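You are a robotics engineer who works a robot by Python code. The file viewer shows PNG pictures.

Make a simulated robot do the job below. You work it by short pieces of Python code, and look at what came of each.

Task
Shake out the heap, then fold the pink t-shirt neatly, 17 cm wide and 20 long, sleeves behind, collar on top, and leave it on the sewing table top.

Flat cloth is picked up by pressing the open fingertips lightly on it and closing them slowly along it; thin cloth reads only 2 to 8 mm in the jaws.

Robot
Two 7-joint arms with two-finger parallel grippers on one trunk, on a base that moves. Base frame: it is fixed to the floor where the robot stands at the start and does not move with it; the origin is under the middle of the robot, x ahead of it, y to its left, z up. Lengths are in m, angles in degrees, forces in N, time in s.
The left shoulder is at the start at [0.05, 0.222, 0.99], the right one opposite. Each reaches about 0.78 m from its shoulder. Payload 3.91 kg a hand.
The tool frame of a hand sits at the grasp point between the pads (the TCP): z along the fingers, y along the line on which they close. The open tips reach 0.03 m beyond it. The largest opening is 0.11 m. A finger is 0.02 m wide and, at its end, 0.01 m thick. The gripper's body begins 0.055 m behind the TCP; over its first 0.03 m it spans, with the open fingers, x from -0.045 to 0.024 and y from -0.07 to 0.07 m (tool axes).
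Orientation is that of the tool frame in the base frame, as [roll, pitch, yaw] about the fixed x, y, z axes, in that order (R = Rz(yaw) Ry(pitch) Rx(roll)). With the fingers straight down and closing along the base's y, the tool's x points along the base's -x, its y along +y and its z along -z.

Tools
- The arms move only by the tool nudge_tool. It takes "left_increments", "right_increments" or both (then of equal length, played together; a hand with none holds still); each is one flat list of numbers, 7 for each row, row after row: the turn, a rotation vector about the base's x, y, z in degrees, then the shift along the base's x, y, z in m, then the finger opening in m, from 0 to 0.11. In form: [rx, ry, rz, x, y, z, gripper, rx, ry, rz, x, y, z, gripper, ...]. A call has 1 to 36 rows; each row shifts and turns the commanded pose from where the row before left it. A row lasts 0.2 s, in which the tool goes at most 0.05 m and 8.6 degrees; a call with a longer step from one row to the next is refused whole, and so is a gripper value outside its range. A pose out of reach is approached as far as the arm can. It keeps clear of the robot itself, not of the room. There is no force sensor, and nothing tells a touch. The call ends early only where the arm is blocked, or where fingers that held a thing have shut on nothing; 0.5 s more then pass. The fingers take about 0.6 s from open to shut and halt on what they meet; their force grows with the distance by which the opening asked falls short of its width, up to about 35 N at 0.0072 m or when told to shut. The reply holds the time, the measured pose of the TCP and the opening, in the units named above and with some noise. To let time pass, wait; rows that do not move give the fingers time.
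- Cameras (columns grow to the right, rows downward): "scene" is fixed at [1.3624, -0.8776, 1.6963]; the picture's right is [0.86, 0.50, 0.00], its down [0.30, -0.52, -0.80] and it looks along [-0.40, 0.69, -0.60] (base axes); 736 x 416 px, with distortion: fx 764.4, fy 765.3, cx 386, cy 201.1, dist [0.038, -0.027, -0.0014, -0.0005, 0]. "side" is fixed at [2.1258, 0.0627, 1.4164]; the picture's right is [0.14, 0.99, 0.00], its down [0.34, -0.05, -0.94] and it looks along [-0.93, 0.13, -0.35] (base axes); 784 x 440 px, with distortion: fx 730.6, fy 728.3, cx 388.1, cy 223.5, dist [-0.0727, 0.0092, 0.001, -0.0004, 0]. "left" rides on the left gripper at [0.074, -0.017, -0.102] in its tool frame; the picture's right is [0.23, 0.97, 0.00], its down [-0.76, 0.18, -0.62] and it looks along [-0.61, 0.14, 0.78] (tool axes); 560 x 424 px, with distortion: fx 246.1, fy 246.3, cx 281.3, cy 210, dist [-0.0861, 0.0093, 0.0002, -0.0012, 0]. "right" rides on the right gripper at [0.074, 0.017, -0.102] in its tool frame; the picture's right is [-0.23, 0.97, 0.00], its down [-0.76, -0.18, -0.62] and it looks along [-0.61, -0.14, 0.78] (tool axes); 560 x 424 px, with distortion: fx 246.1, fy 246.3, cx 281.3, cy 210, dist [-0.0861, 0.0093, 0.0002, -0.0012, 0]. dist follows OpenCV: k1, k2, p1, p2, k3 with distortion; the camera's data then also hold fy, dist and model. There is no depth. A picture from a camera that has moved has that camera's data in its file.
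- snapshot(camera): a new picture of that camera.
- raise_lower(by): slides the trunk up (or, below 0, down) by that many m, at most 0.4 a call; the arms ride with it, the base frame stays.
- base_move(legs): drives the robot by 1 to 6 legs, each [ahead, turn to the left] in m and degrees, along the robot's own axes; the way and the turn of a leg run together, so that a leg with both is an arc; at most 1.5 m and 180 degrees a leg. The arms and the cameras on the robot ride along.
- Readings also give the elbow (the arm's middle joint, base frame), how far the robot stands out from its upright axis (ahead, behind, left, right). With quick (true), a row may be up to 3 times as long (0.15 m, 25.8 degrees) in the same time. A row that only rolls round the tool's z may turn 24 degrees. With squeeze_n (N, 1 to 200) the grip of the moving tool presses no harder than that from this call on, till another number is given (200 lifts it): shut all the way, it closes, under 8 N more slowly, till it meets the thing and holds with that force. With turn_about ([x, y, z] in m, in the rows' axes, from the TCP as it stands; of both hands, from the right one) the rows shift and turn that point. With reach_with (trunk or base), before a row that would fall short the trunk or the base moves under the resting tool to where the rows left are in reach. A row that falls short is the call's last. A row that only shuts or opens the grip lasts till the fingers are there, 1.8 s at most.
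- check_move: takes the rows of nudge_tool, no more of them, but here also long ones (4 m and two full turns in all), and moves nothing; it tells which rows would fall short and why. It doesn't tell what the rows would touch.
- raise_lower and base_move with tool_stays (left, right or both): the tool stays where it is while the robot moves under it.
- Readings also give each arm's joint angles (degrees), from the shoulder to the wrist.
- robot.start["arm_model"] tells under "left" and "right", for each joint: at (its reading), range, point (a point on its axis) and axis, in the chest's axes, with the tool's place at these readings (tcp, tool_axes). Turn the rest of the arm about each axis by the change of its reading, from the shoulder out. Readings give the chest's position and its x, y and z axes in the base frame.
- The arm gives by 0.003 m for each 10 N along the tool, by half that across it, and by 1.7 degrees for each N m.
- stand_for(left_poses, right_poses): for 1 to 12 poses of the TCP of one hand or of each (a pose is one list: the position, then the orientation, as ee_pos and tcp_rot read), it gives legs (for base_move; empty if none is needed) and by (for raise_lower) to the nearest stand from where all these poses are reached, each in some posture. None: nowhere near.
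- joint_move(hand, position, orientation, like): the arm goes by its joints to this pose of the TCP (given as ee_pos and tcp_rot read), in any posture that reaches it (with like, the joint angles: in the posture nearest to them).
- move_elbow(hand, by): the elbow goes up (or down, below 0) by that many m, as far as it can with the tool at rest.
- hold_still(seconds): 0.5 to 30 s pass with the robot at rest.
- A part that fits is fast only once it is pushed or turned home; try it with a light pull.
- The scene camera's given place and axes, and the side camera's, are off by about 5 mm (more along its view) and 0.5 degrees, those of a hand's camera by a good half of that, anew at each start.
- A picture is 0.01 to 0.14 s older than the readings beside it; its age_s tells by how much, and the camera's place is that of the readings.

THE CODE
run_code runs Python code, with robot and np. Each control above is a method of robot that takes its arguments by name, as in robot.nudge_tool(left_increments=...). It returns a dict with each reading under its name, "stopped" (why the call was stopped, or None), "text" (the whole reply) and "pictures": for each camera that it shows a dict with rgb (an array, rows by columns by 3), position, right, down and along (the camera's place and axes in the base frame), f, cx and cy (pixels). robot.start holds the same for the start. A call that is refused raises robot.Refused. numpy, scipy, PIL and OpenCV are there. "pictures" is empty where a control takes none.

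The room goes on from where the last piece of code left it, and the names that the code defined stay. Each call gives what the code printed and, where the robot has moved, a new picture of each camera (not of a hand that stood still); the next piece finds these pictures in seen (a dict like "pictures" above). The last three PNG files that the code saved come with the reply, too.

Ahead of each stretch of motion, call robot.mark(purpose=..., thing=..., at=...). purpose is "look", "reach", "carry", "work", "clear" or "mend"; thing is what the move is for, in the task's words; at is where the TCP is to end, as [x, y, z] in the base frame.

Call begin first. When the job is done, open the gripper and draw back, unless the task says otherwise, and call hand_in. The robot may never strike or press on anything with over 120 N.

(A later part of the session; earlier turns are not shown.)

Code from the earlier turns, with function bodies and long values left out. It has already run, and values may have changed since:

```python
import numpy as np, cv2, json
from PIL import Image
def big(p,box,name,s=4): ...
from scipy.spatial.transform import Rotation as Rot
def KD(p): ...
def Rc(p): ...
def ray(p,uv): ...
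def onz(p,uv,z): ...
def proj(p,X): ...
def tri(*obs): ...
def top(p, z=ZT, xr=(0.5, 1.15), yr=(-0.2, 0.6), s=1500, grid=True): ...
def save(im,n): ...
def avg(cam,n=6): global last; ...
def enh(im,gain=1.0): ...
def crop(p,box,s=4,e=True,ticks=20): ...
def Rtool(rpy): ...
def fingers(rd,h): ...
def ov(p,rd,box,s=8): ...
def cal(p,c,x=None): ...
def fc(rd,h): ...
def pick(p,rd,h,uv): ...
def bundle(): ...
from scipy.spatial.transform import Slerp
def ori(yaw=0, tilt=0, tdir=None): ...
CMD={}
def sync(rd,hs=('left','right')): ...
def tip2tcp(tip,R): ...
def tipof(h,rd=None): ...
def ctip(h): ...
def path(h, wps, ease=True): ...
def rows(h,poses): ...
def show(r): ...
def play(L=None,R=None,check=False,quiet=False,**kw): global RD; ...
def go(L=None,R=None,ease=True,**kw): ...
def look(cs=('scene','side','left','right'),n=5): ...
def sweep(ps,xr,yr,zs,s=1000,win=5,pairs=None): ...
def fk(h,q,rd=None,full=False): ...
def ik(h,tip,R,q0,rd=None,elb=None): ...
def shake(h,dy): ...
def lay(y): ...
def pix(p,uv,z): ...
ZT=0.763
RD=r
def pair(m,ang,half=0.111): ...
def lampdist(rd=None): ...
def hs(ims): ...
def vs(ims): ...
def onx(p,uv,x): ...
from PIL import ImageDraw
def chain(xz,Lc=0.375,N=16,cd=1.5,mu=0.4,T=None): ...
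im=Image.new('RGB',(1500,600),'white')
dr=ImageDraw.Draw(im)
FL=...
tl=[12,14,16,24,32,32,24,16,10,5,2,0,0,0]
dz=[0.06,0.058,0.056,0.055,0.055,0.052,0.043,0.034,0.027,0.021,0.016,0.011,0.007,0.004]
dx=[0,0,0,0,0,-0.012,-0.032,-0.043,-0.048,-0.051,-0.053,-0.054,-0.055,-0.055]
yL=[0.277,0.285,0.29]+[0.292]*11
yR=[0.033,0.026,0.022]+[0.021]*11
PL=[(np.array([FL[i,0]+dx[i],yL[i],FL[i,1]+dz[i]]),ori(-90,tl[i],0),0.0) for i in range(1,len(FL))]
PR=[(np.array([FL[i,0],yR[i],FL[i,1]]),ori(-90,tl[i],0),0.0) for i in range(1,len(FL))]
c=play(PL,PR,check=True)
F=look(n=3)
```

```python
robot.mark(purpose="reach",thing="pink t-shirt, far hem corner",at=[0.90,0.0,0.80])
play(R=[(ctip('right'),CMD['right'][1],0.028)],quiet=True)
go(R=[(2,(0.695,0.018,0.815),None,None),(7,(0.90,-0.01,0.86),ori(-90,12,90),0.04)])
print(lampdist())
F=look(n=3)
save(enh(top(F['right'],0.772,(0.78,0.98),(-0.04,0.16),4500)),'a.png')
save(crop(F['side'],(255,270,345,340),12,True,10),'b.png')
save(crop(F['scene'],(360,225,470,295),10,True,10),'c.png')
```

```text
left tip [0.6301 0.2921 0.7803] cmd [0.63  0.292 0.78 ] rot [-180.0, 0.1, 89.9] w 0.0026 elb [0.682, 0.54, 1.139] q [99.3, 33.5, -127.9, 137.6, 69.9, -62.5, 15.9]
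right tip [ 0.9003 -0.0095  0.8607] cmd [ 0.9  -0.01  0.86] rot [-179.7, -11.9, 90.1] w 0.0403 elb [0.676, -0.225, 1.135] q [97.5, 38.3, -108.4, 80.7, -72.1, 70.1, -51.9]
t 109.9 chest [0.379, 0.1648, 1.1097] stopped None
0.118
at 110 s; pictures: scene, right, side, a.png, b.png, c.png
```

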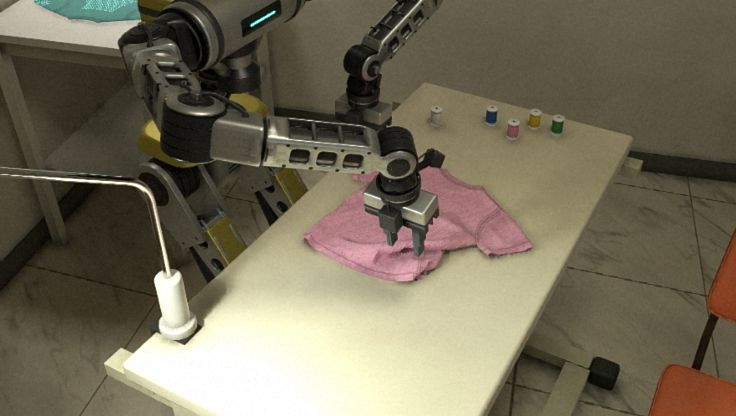

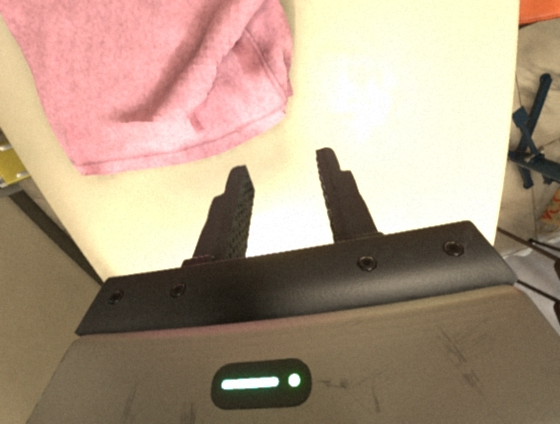

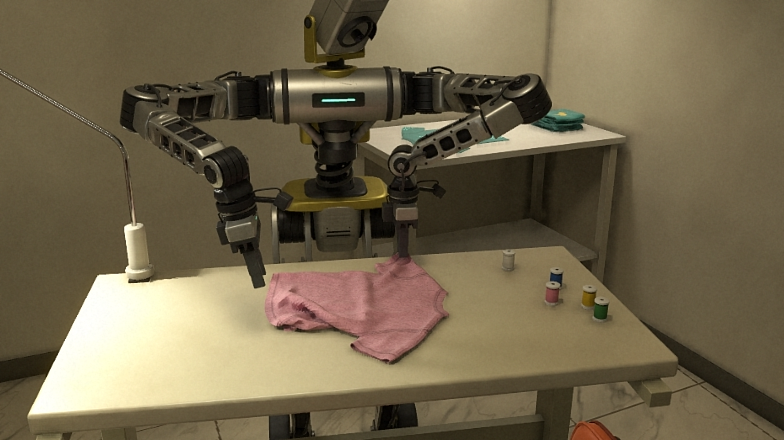

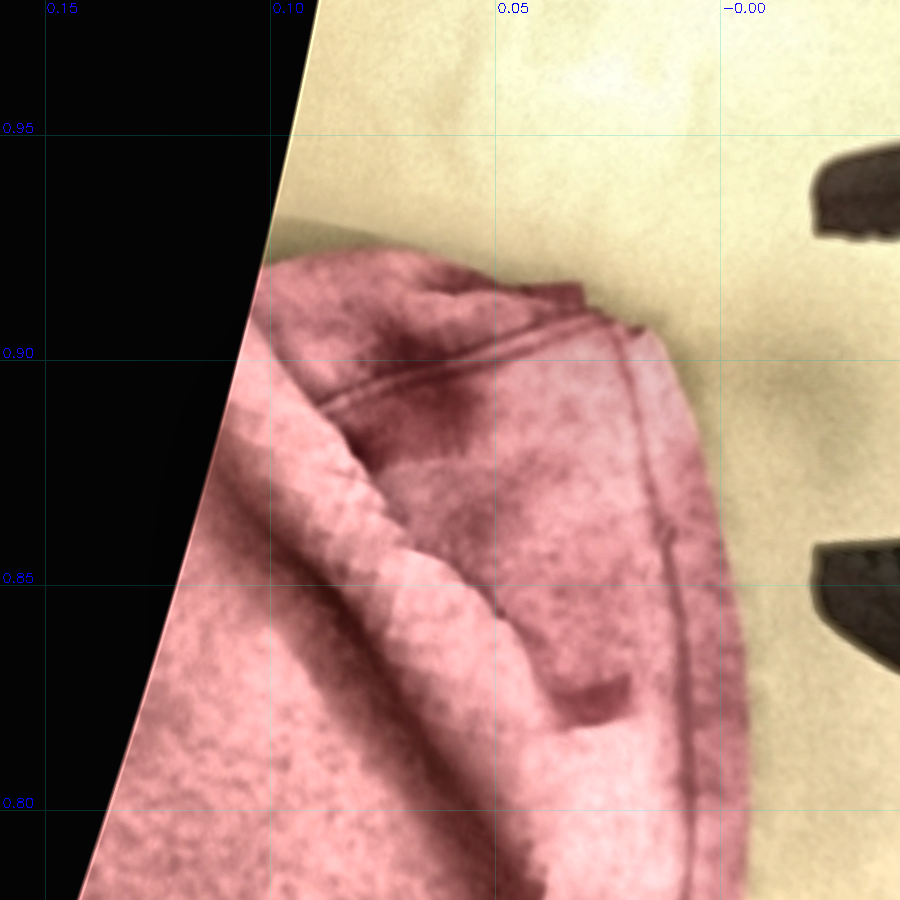

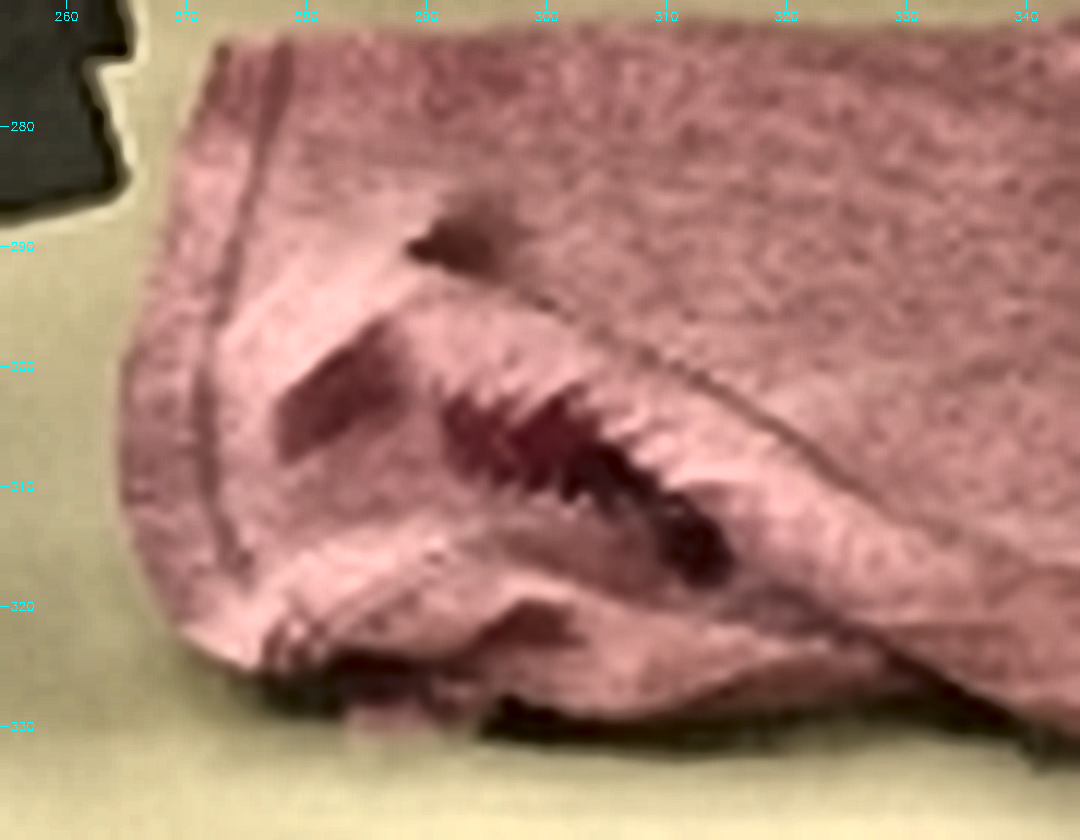

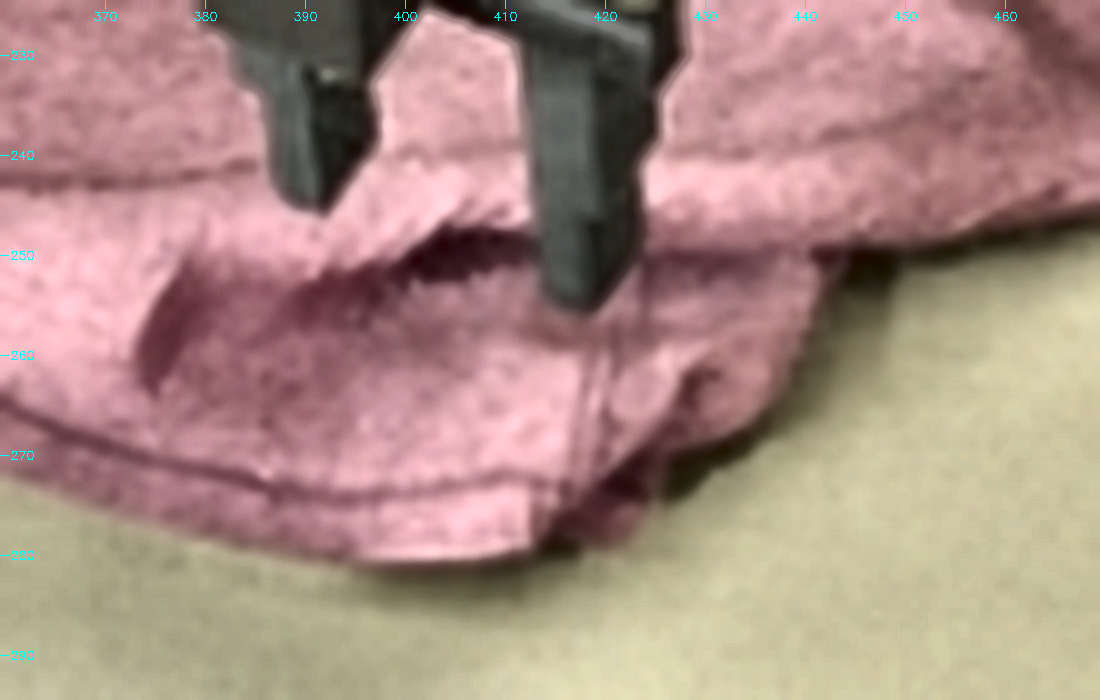

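```python
robot.mark(purpose="reach",thing="pink t-shirt, far sleeve and far hem corner",at=[1.0,0.245,0.80])
L=[(2,(0.64,0.295,0.82),None,None),(11,(1.0,0.25,0.835),ori(-40,20,-40),0.036)]
R=[(13,(0.906,0.025,0.80),ori(-72,0),0.036)]
play(L=[(ctip('left'),CMD['left'][1],0.028)],quiet=True)
c=go(L,R,check=True)
if 'every row is in reach' in c['text']: go(L,R)
print(lampdist())
F=look(n=3)
save(hs([enh(top(F['left'],0.772,(0.92,1.10),(0.14,0.33),4000)),enh(top(F['right'],0.772,(0.84,0.98),(-0.03,0.09),4000))]),'a.png')
```

```text
left_increments 13 max step 0.041 4.9
right_increments 13 max step 0.007 1.7
every row is in reach
left tip [0.9993 0.2502 0.8345] cmd [1.    0.25  0.835] rot [-179.8, 19.9, 139.9] w 0.0366 elb [0.716, 0.462, 1.116] q [92.7, 17.7, -110.8, 60.1, 102.9, -54.1, -0.5]
right tip [0.9066 0.0247 0.8005] cmd [0.906 0.025 0.8  ] rot [179.9, 0.1, 108.1] w 0.0374 elb [0.709, -0.163, 1.116] q [93.0, 24.8, -112.9, 74.4, -81.3, 69.9, -60.2]
t 113.6 chest [0.3789, 0.1647, 1.1097] stopped None
0.161
at 114 s; pictures: scene, right, left, side, a.png
```

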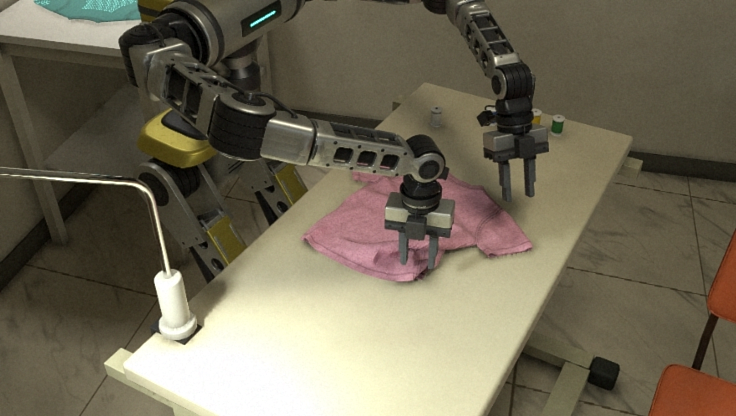

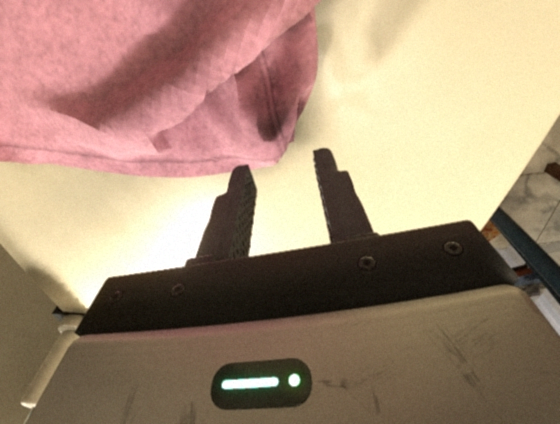

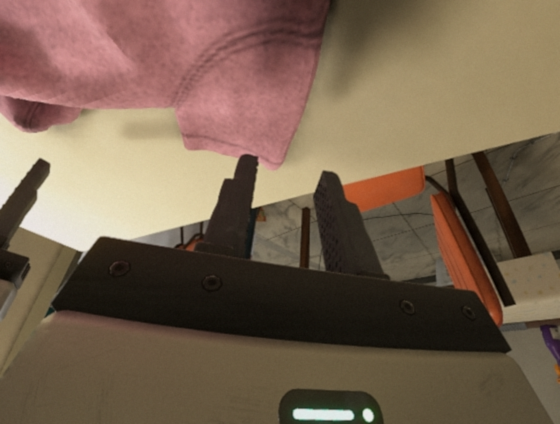

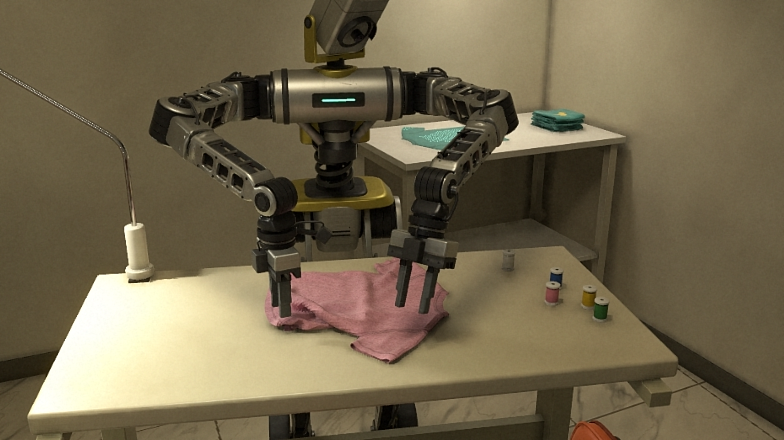

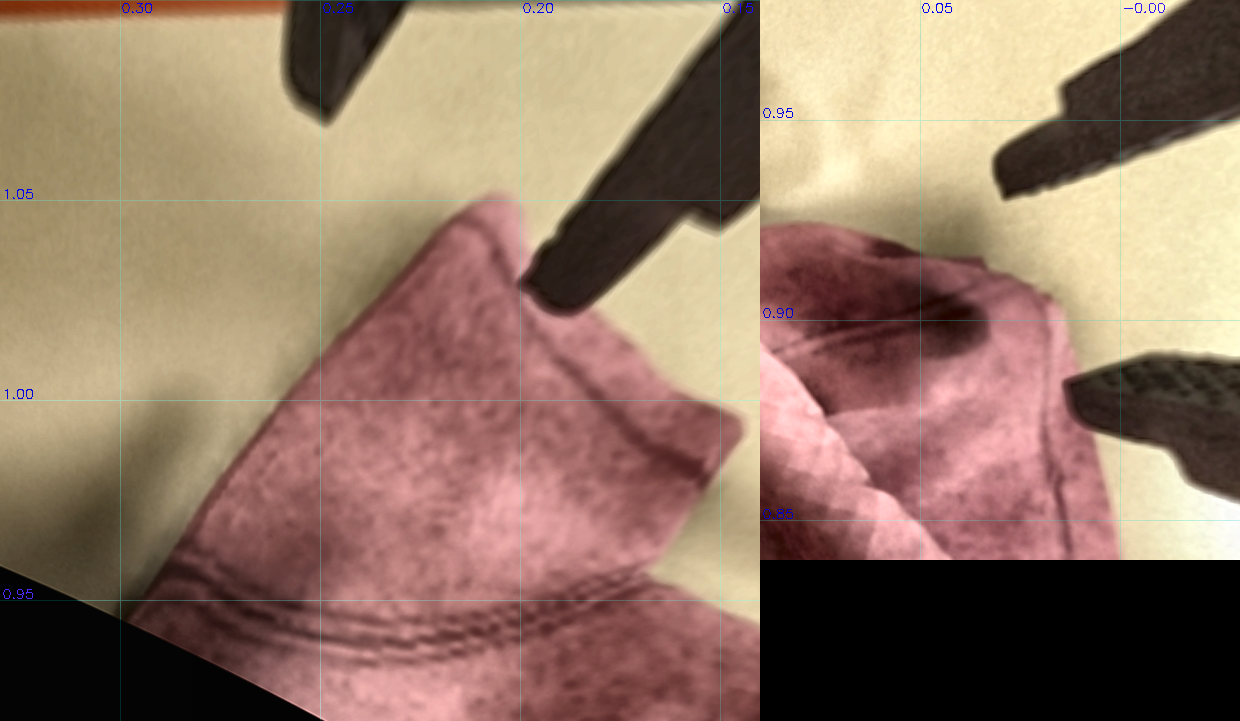

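```python
L=[(3,(1.016,0.237,0.788),ori(-43,17,-43),None),(3,(1.017,0.236,0.765),None,None)]
R=[(3,(0.906,0.025,0.785),None,None),(3,(0.906,0.025,0.766),None,None)]
c=go(L,R,check=True)
if 'every row is in reach' in c['text']:
    go(L,R)
    robot.mark(purpose="work",thing="pink t-shirt, pull the far side straight",at=[1.01,0.29,0.82])
    go([(6,None,None,0.0),(1,None,None,0.0)],[(6,None,None,0.0),(1,None,None,0.0)])
    if min(RD['left_gripper_width'],RD['right_gripper_width'])>0.001:
        L=[(3,(1.012,0.247,0.795),None,None),(6,(1.02,0.282,0.785),ori(-35,17,-35),None)]
        R=[(3,(0.905,0.012,0.80),ori(-80),None),(6,(0.93,0.003,0.785),ori(-95),None)]
        c=go(L,R,check=True)
        if 'every row is in reach' in c['text']: go(L,R)
print(lampdist())
F=look(n=3)
save(hs([enh(top(F[c],0.768,(0.56,1.10),(-0.06,0.44),1500)) for c in ('scene','side')]),'a.png')
save(crop(F['side'],(235,245,475,375),5),'b.png')
```

```text
left_increments 6 max step 0.02 1.4
right_increments 6 max step 0.007 0.0
every row is in reach
left tip [1.0166 0.2363 0.7652] cmd [1.017 0.236 0.765] rot [180.0, 16.9, 136.9] w 0.0366 elb [0.721, 0.4, 1.059] q [81.4, 5.8, -107.3, 36.3, 104.2, -56.0, -15.2]
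right tip [0.9067 0.0249 0.7661] cmd [0.906 0.025 0.766] rot [179.8, 0.1, 108.1] w 0.0374 elb [0.711, -0.157, 1.097] q [89.0, 23.5, -113.7, 71.7, -83.1, 66.8, -60.7]
t 115.4 chest [0.3789, 0.1647, 1.1097] stopped None
left tip [1.0168 0.2367 0.7651] cmd [1.017 0.236 0.765] rot [-179.8, 17.0, 137.0] w 0.0022 elb [0.721, 0.4, 1.059] q [81.3, 5.7, -107.0, 35.9, 104.4, -56.2, -15.6]
right tip [0.9065 0.025  0.7667] cmd [0.906 0.025 0.766] rot [-179.9, 0.2, 108.1] w 0.0033 elb [0.712, -0.156, 1.097] q [89.1, 23.3, -113.7, 71.5, -82.9, 67.1, -60.8]
t 122.8 chest [0.3789, 0.1648, 1.1097] stopped None
left_increments 9 max step 0.013 1.3
right_increments 9 max step 0.015 2.7
every row is in reach
left tip [1.02   0.2826 0.785 ] cmd [1.02  0.282 0.785] rot [180.0, 16.9, 144.9] w 0.0022 elb [0.719, 0.44, 1.08] q [85.4, 13.4, -110.0, 45.0, 103.9, -55.2, -5.9]
right tip [0.9308 0.0031 0.7854] cmd [0.93  0.003 0.785] rot [-179.8, 0.2, 85.2] w 0.0033 elb [0.712, -0.155, 1.106] q [90.9, 23.0, -114.4, 65.0, -78.5, 69.0, -45.2]
t 125.2 chest [0.3791, 0.1647, 1.1104] stopped None
0.165
at 125 s; pictures: scene, right, left, side, a.png, b.png
```

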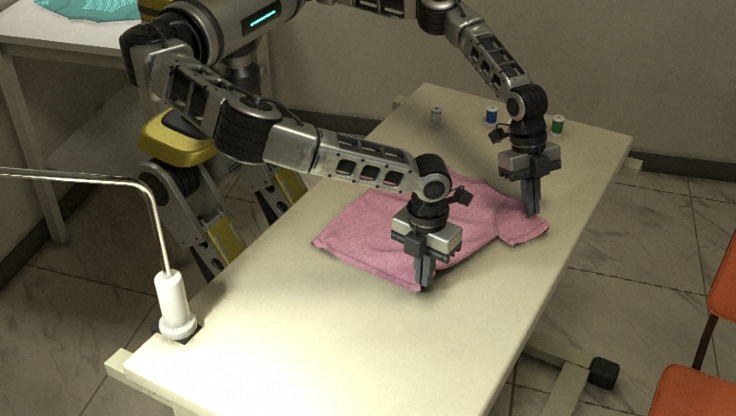

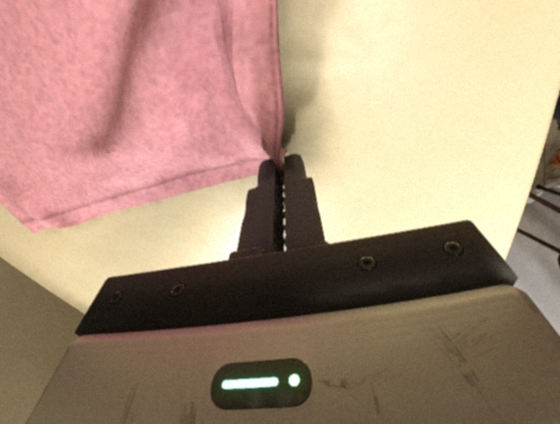

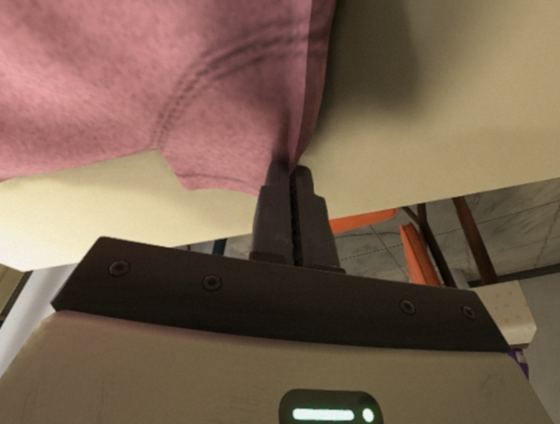

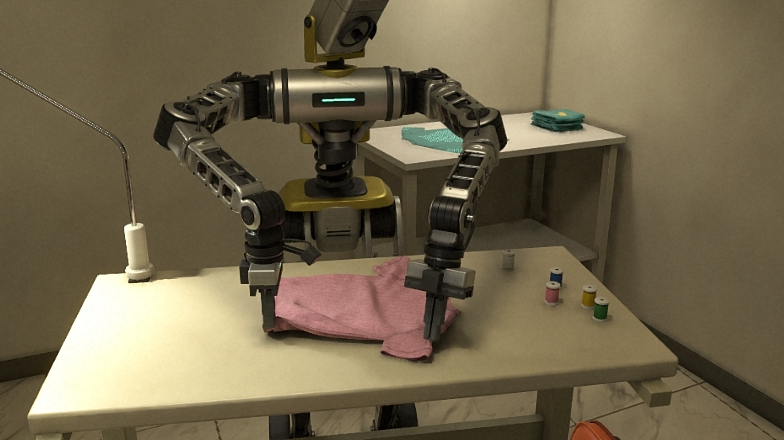

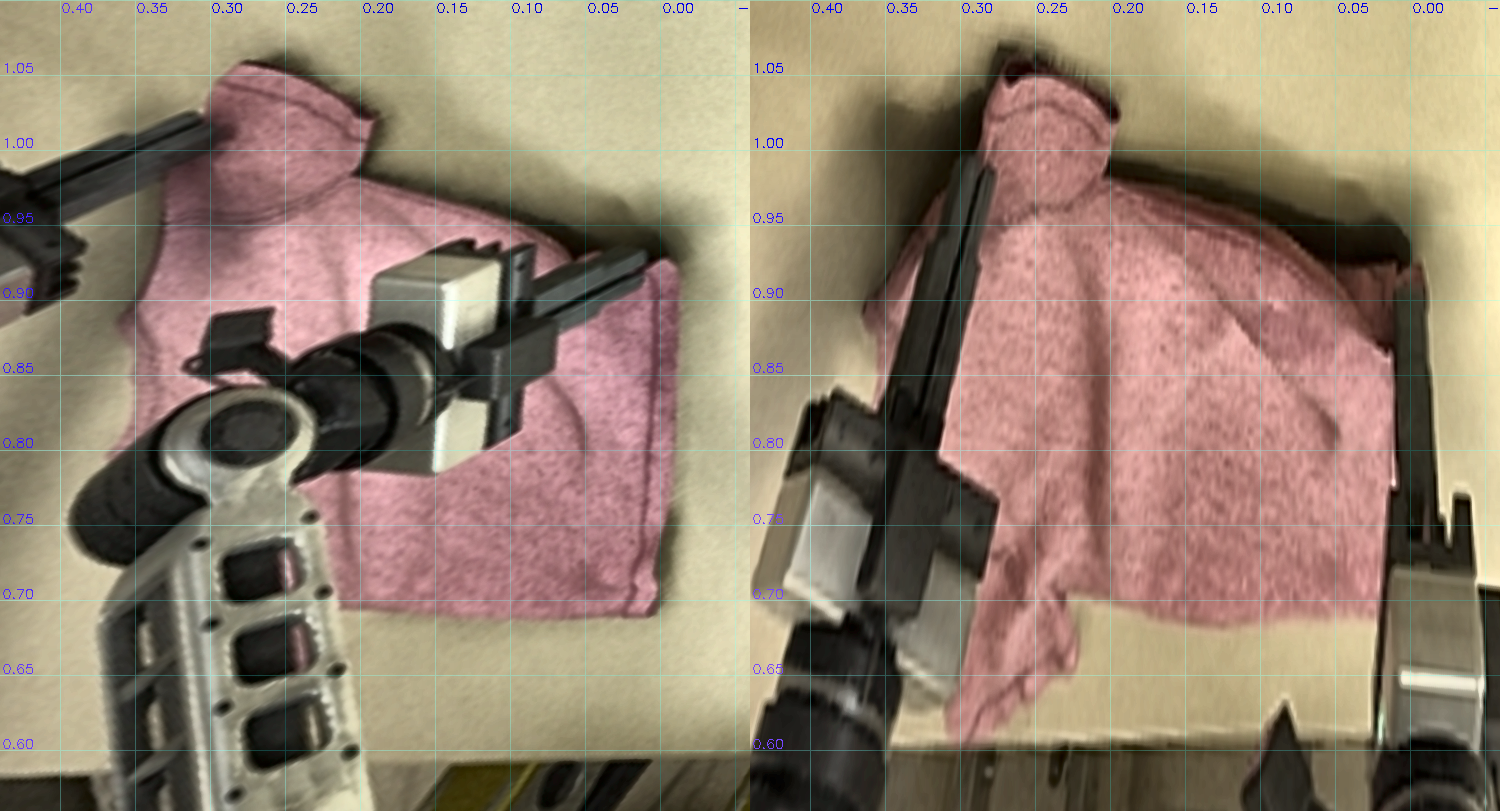

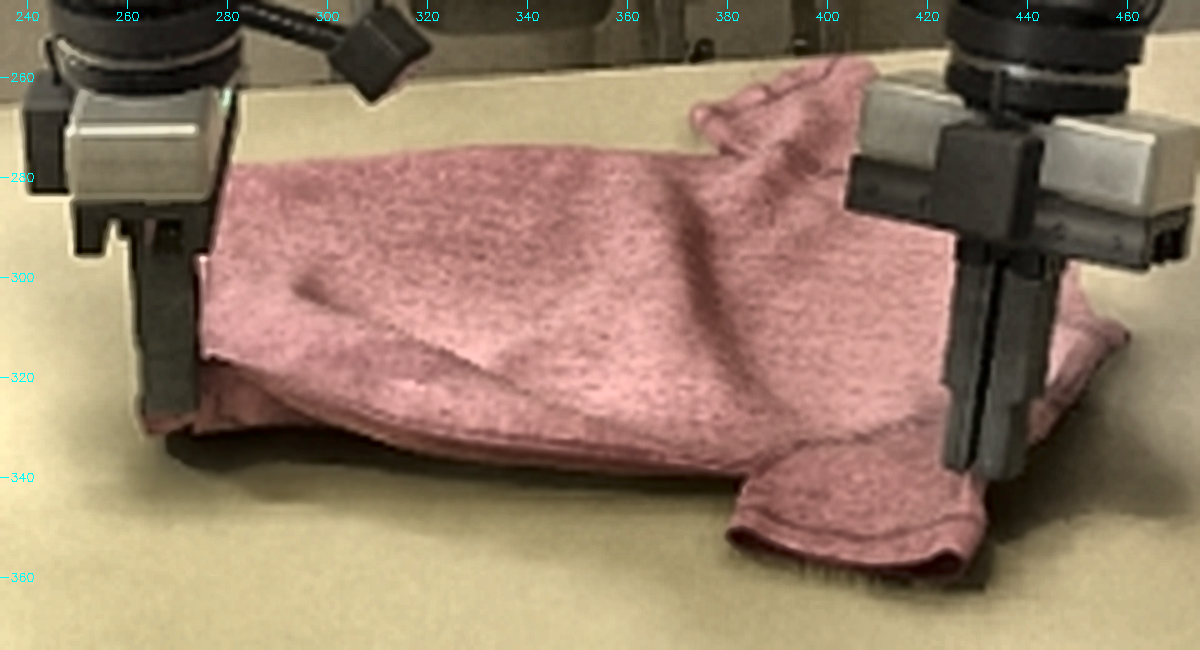

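```python
def arc(p0,p1,hmax,n,Rs,skew=0.0):
    p0=np.array(p0);p1=np.array(p1);o=[];sl=Slerp(np.linspace(0,1,len(Rs)),Rot.concatenate(Rs))
    for i in range(1,n+1):
        t=i/n; t=0.7*t+0.3*(3*t*t-2*t**3); s=0.65*(1-np.cos(np.pi*t))/2+0.35*t
        p=p0+(p1-p0)*s; p[2]+=(hmax-(p0[2]+p1[2])/2)*np.sin(np.pi*t)
        o.append((p,sl(t),0.0))
    return o
PL=arc(ctip('left'),(0.836,0.296,0.778),0.852,18,[CMD['left'][1],ori(-90,30,-90),ori(-146,8,-146)])
PR=arc(ctip('right'),(0.876,0.005,0.776),0.803,18,[CMD['right'][1],ori(-92),ori(-92,12,0)])
print([round(float(np.linalg.norm(a_[0]-b_[0])),3) for a_,b_ in zip(PL,PR)])
c=play(PL,PR,check=True)
if 'every row is in reach' in c['text']:
    robot.mark(purpose="work",thing="pink t-shirt, fold far side and sleeve onto the back",at=[0.84,0.298,0.808])
    play(PL,PR)
F=look(n=3)
save(hs([enh(top(F[c],0.77,(0.56,1.05),(-0.06,0.44),1500)) for c in ('scene','side')]),'a.png')
save(crop(F['side'],(235,245,475,375),5),'b.png')
save(hs([crop(F['right'],(150,0,380,230),3),crop(F['left'],(130,0,480,260),3)]),'c.png')
```

```text
[0.293, 0.292, 0.292, 0.291, 0.291, 0.291, 0.29, 0.29, 0.29, 0.29, 0.291, 0.291, 0.291, 0.292, 0.292, 0.293, 0.293, 0.294]
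left_increments 18 max step 0.015 7.6
right_increments 18 max step 0.006 1.5
every row is in reach
left tip [0.8355 0.2965 0.7776] cmd [0.836 0.296 0.778] rot [179.7, 7.8, 33.8] w 0.0022 elb [0.689, 0.528, 1.089] q [85.7, 31.3, -106.4, 86.4, 95.6, -71.1, -93.2]
right tip [0.8764 0.0053 0.7762] cmd [0.876 0.005 0.776] rot [168.3, -0.4, 88.2] w 0.0033 elb [0.689, -0.206, 1.127] q [95.0, 33.6, -120.8, 95.3, -100.3, 56.6, -21.5]
t 129.4 chest [0.3789, 0.1648, 1.1145] stopped None
at 129 s; pictures: scene, right, left, side, a.png, b.png, c.png
```

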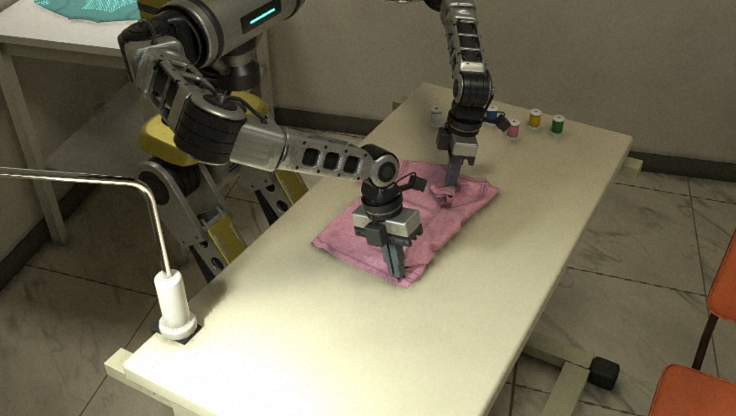

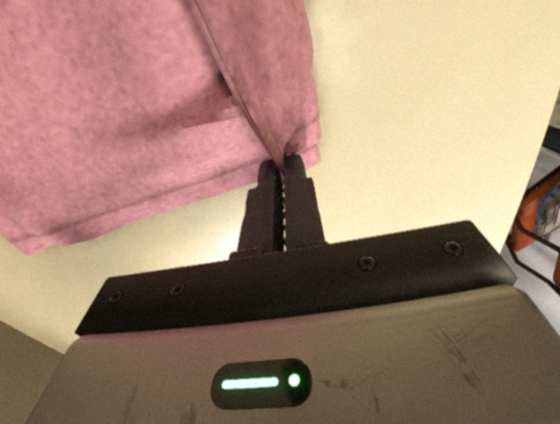

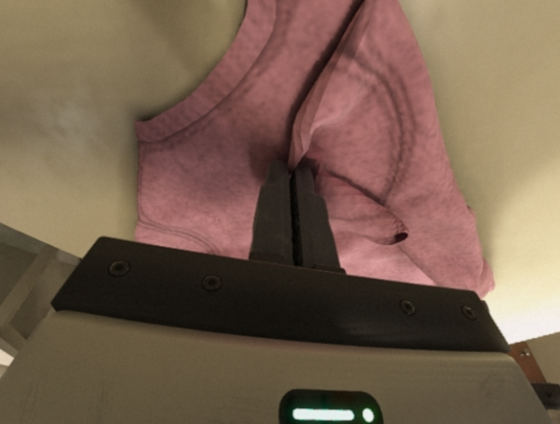

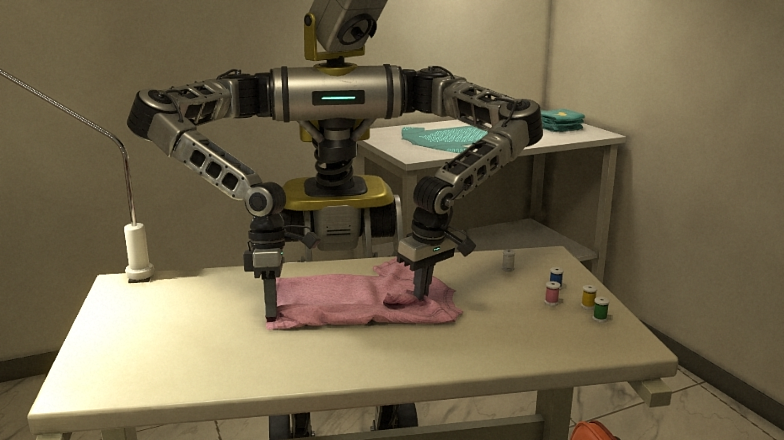

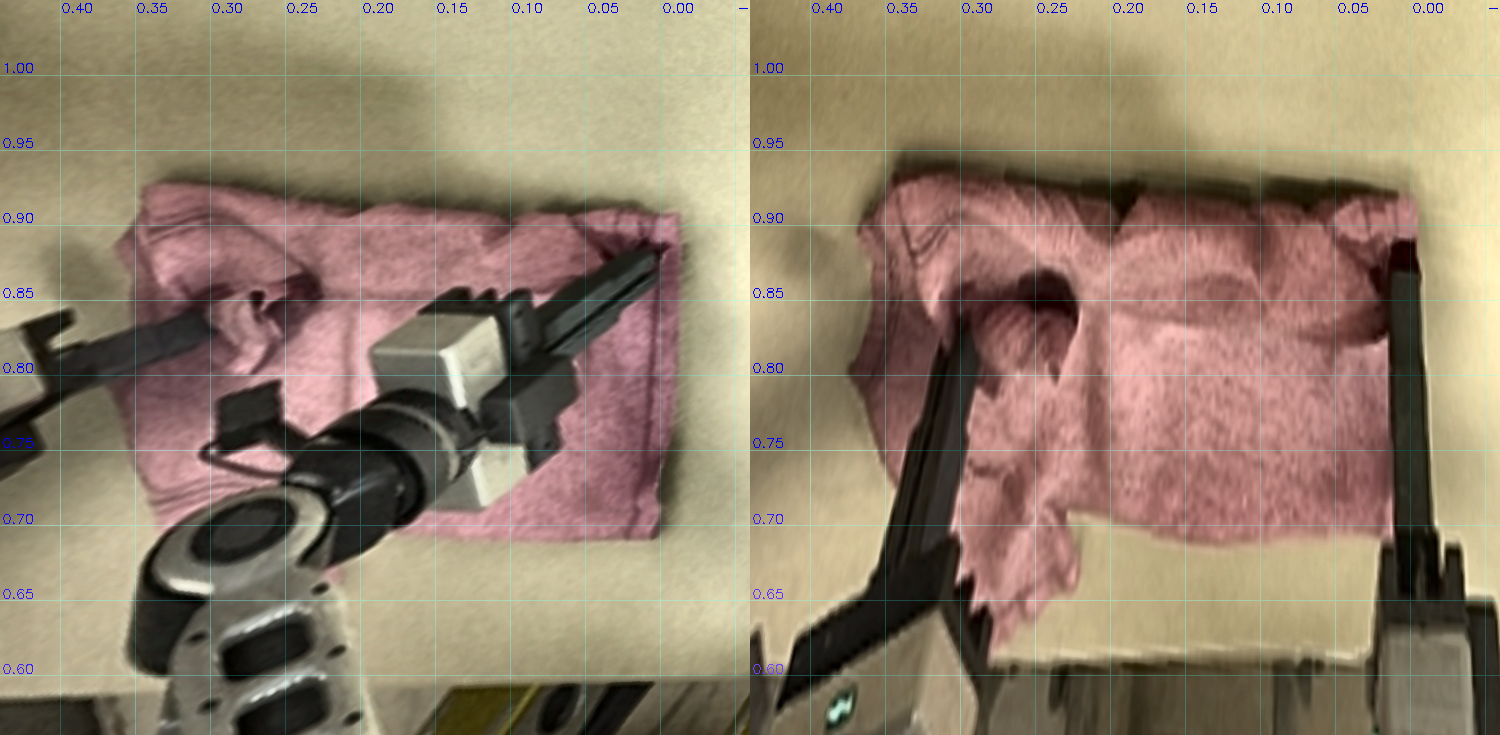

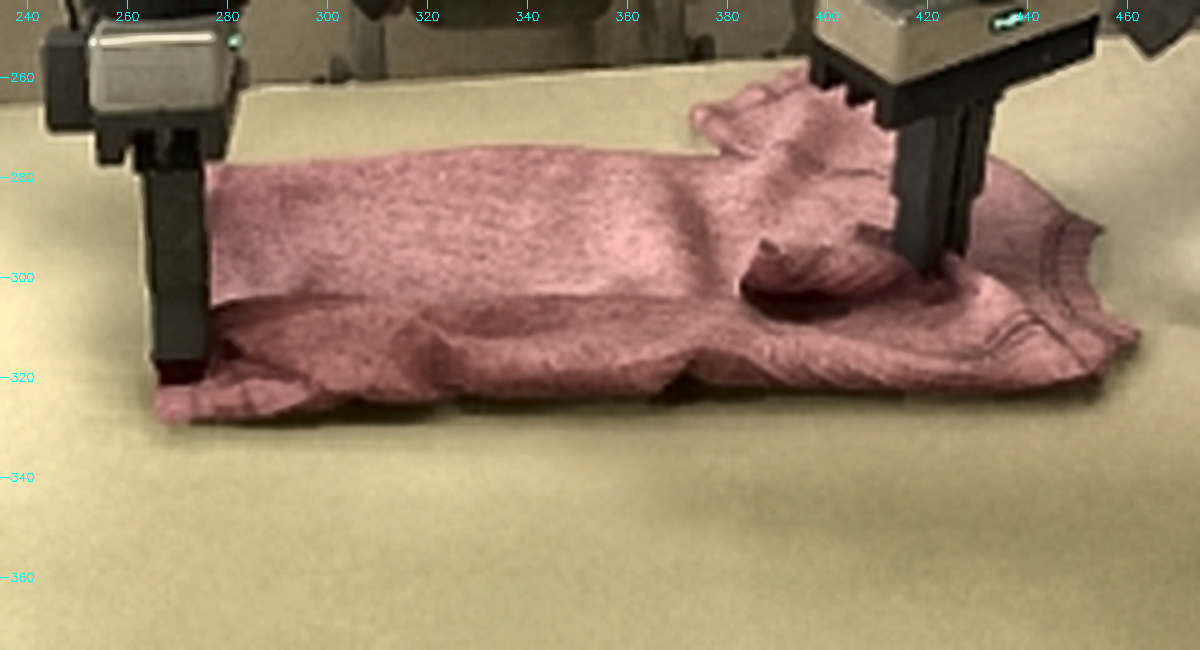

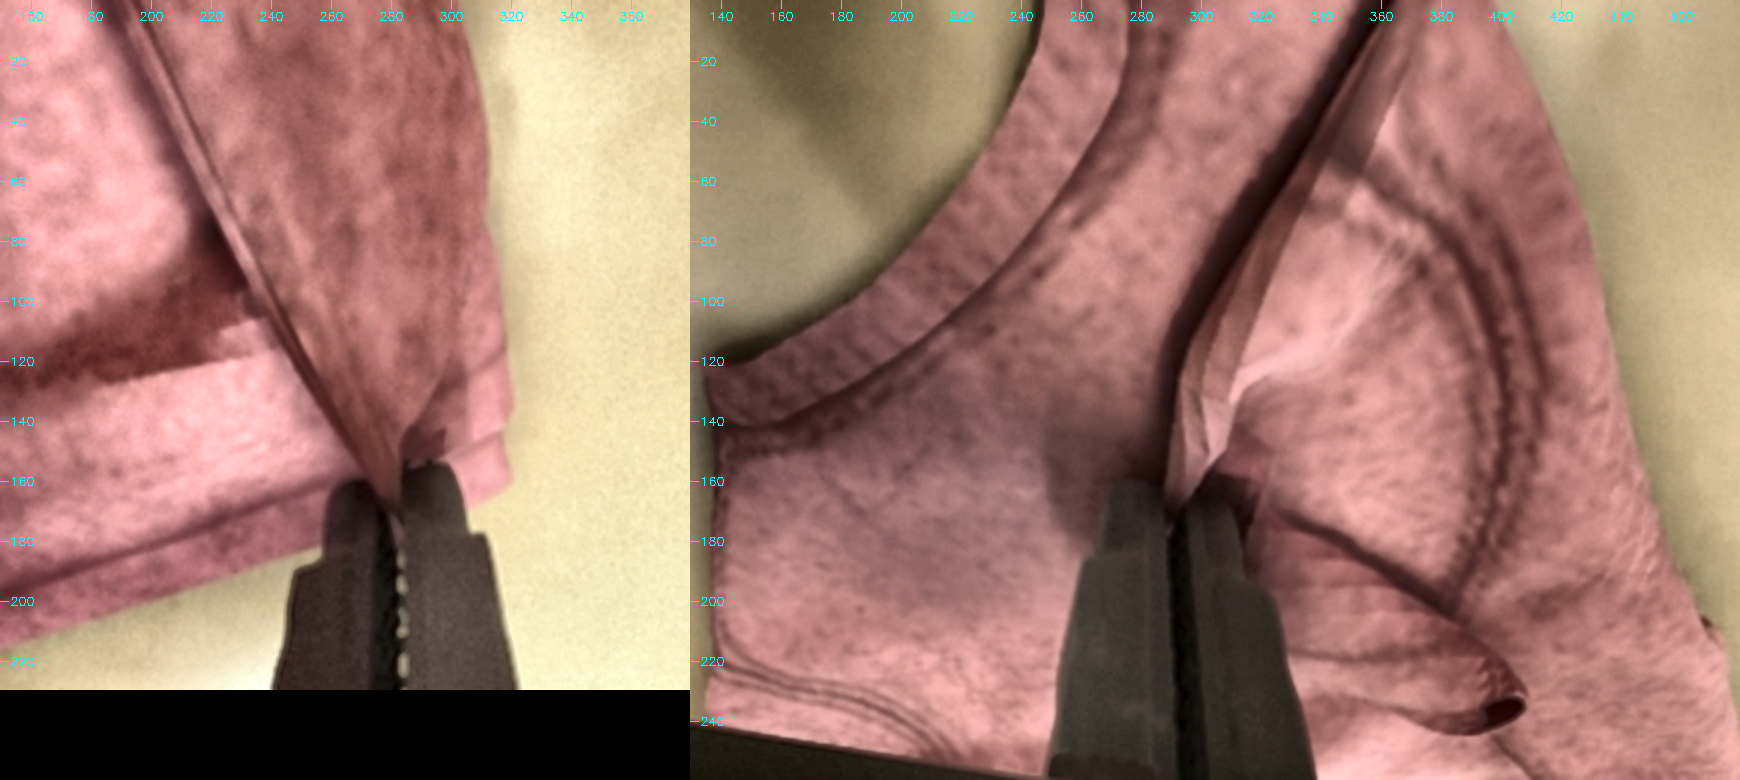

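```python
robot.mark(purpose="clear",thing="pink t-shirt",at=[0.80,0.31,0.88])
pl=ctip('left')+0.013*np.array([np.cos(np.radians(124)),np.sin(np.radians(124)),0]); pr=ctip('right')+[-0.014,0,0]
go([(3,pl,None,0.028),(1,None,None,None),(3,pl+[-0.008,0.008,0.055],None,None),(6,(0.76,0.36,0.88),ori(-105,0),0.036)],
   [(3,pr,None,0.028),(1,None,None,None),(3,pr+[-0.02,0,0.045],None,None),(6,(0.79,0.02,0.87),ori(-90,0),0.03)])
print(lampdist())
F=look(n=3)
save(hs([enh(top(F[c],0.77,(0.56,1.0),(-0.06,0.44),1500)) for c in ('scene','side')]),'a.png')
save(crop(F['side'],(235,245,475,375),5),'b.png')
save(hs([enh(top(F['left'],0.772,(0.58,0.98),(0.1,0.42),2200)),enh(top(F['right'],0.772,(0.58,0.98),(-0.05,0.17),2200))]),'c.png')
```

```text
left tip [0.7597 0.3609 0.8807] cmd [0.76 0.36 0.88] rot [-180.0, 0.0, 75.0] w 0.0352 elb [0.622, 0.61, 1.151] q [103.2, 51.5, -107.8, 118.6, 93.8, -79.6, -39.9]
right tip [0.7906 0.0205 0.8708] cmd [0.79 0.02 0.87] rot [179.8, 0.1, 90.2] w 0.0311 elb [0.668, -0.227, 1.175] q [107.0, 38.6, -114.9, 110.2, -82.3, 72.5, -22.2]
t 132.7 chest [0.379, 0.1649, 1.1114] stopped None
0.142
at 133 s; pictures: scene, right, left, side, a.png, b.png, c.png
```

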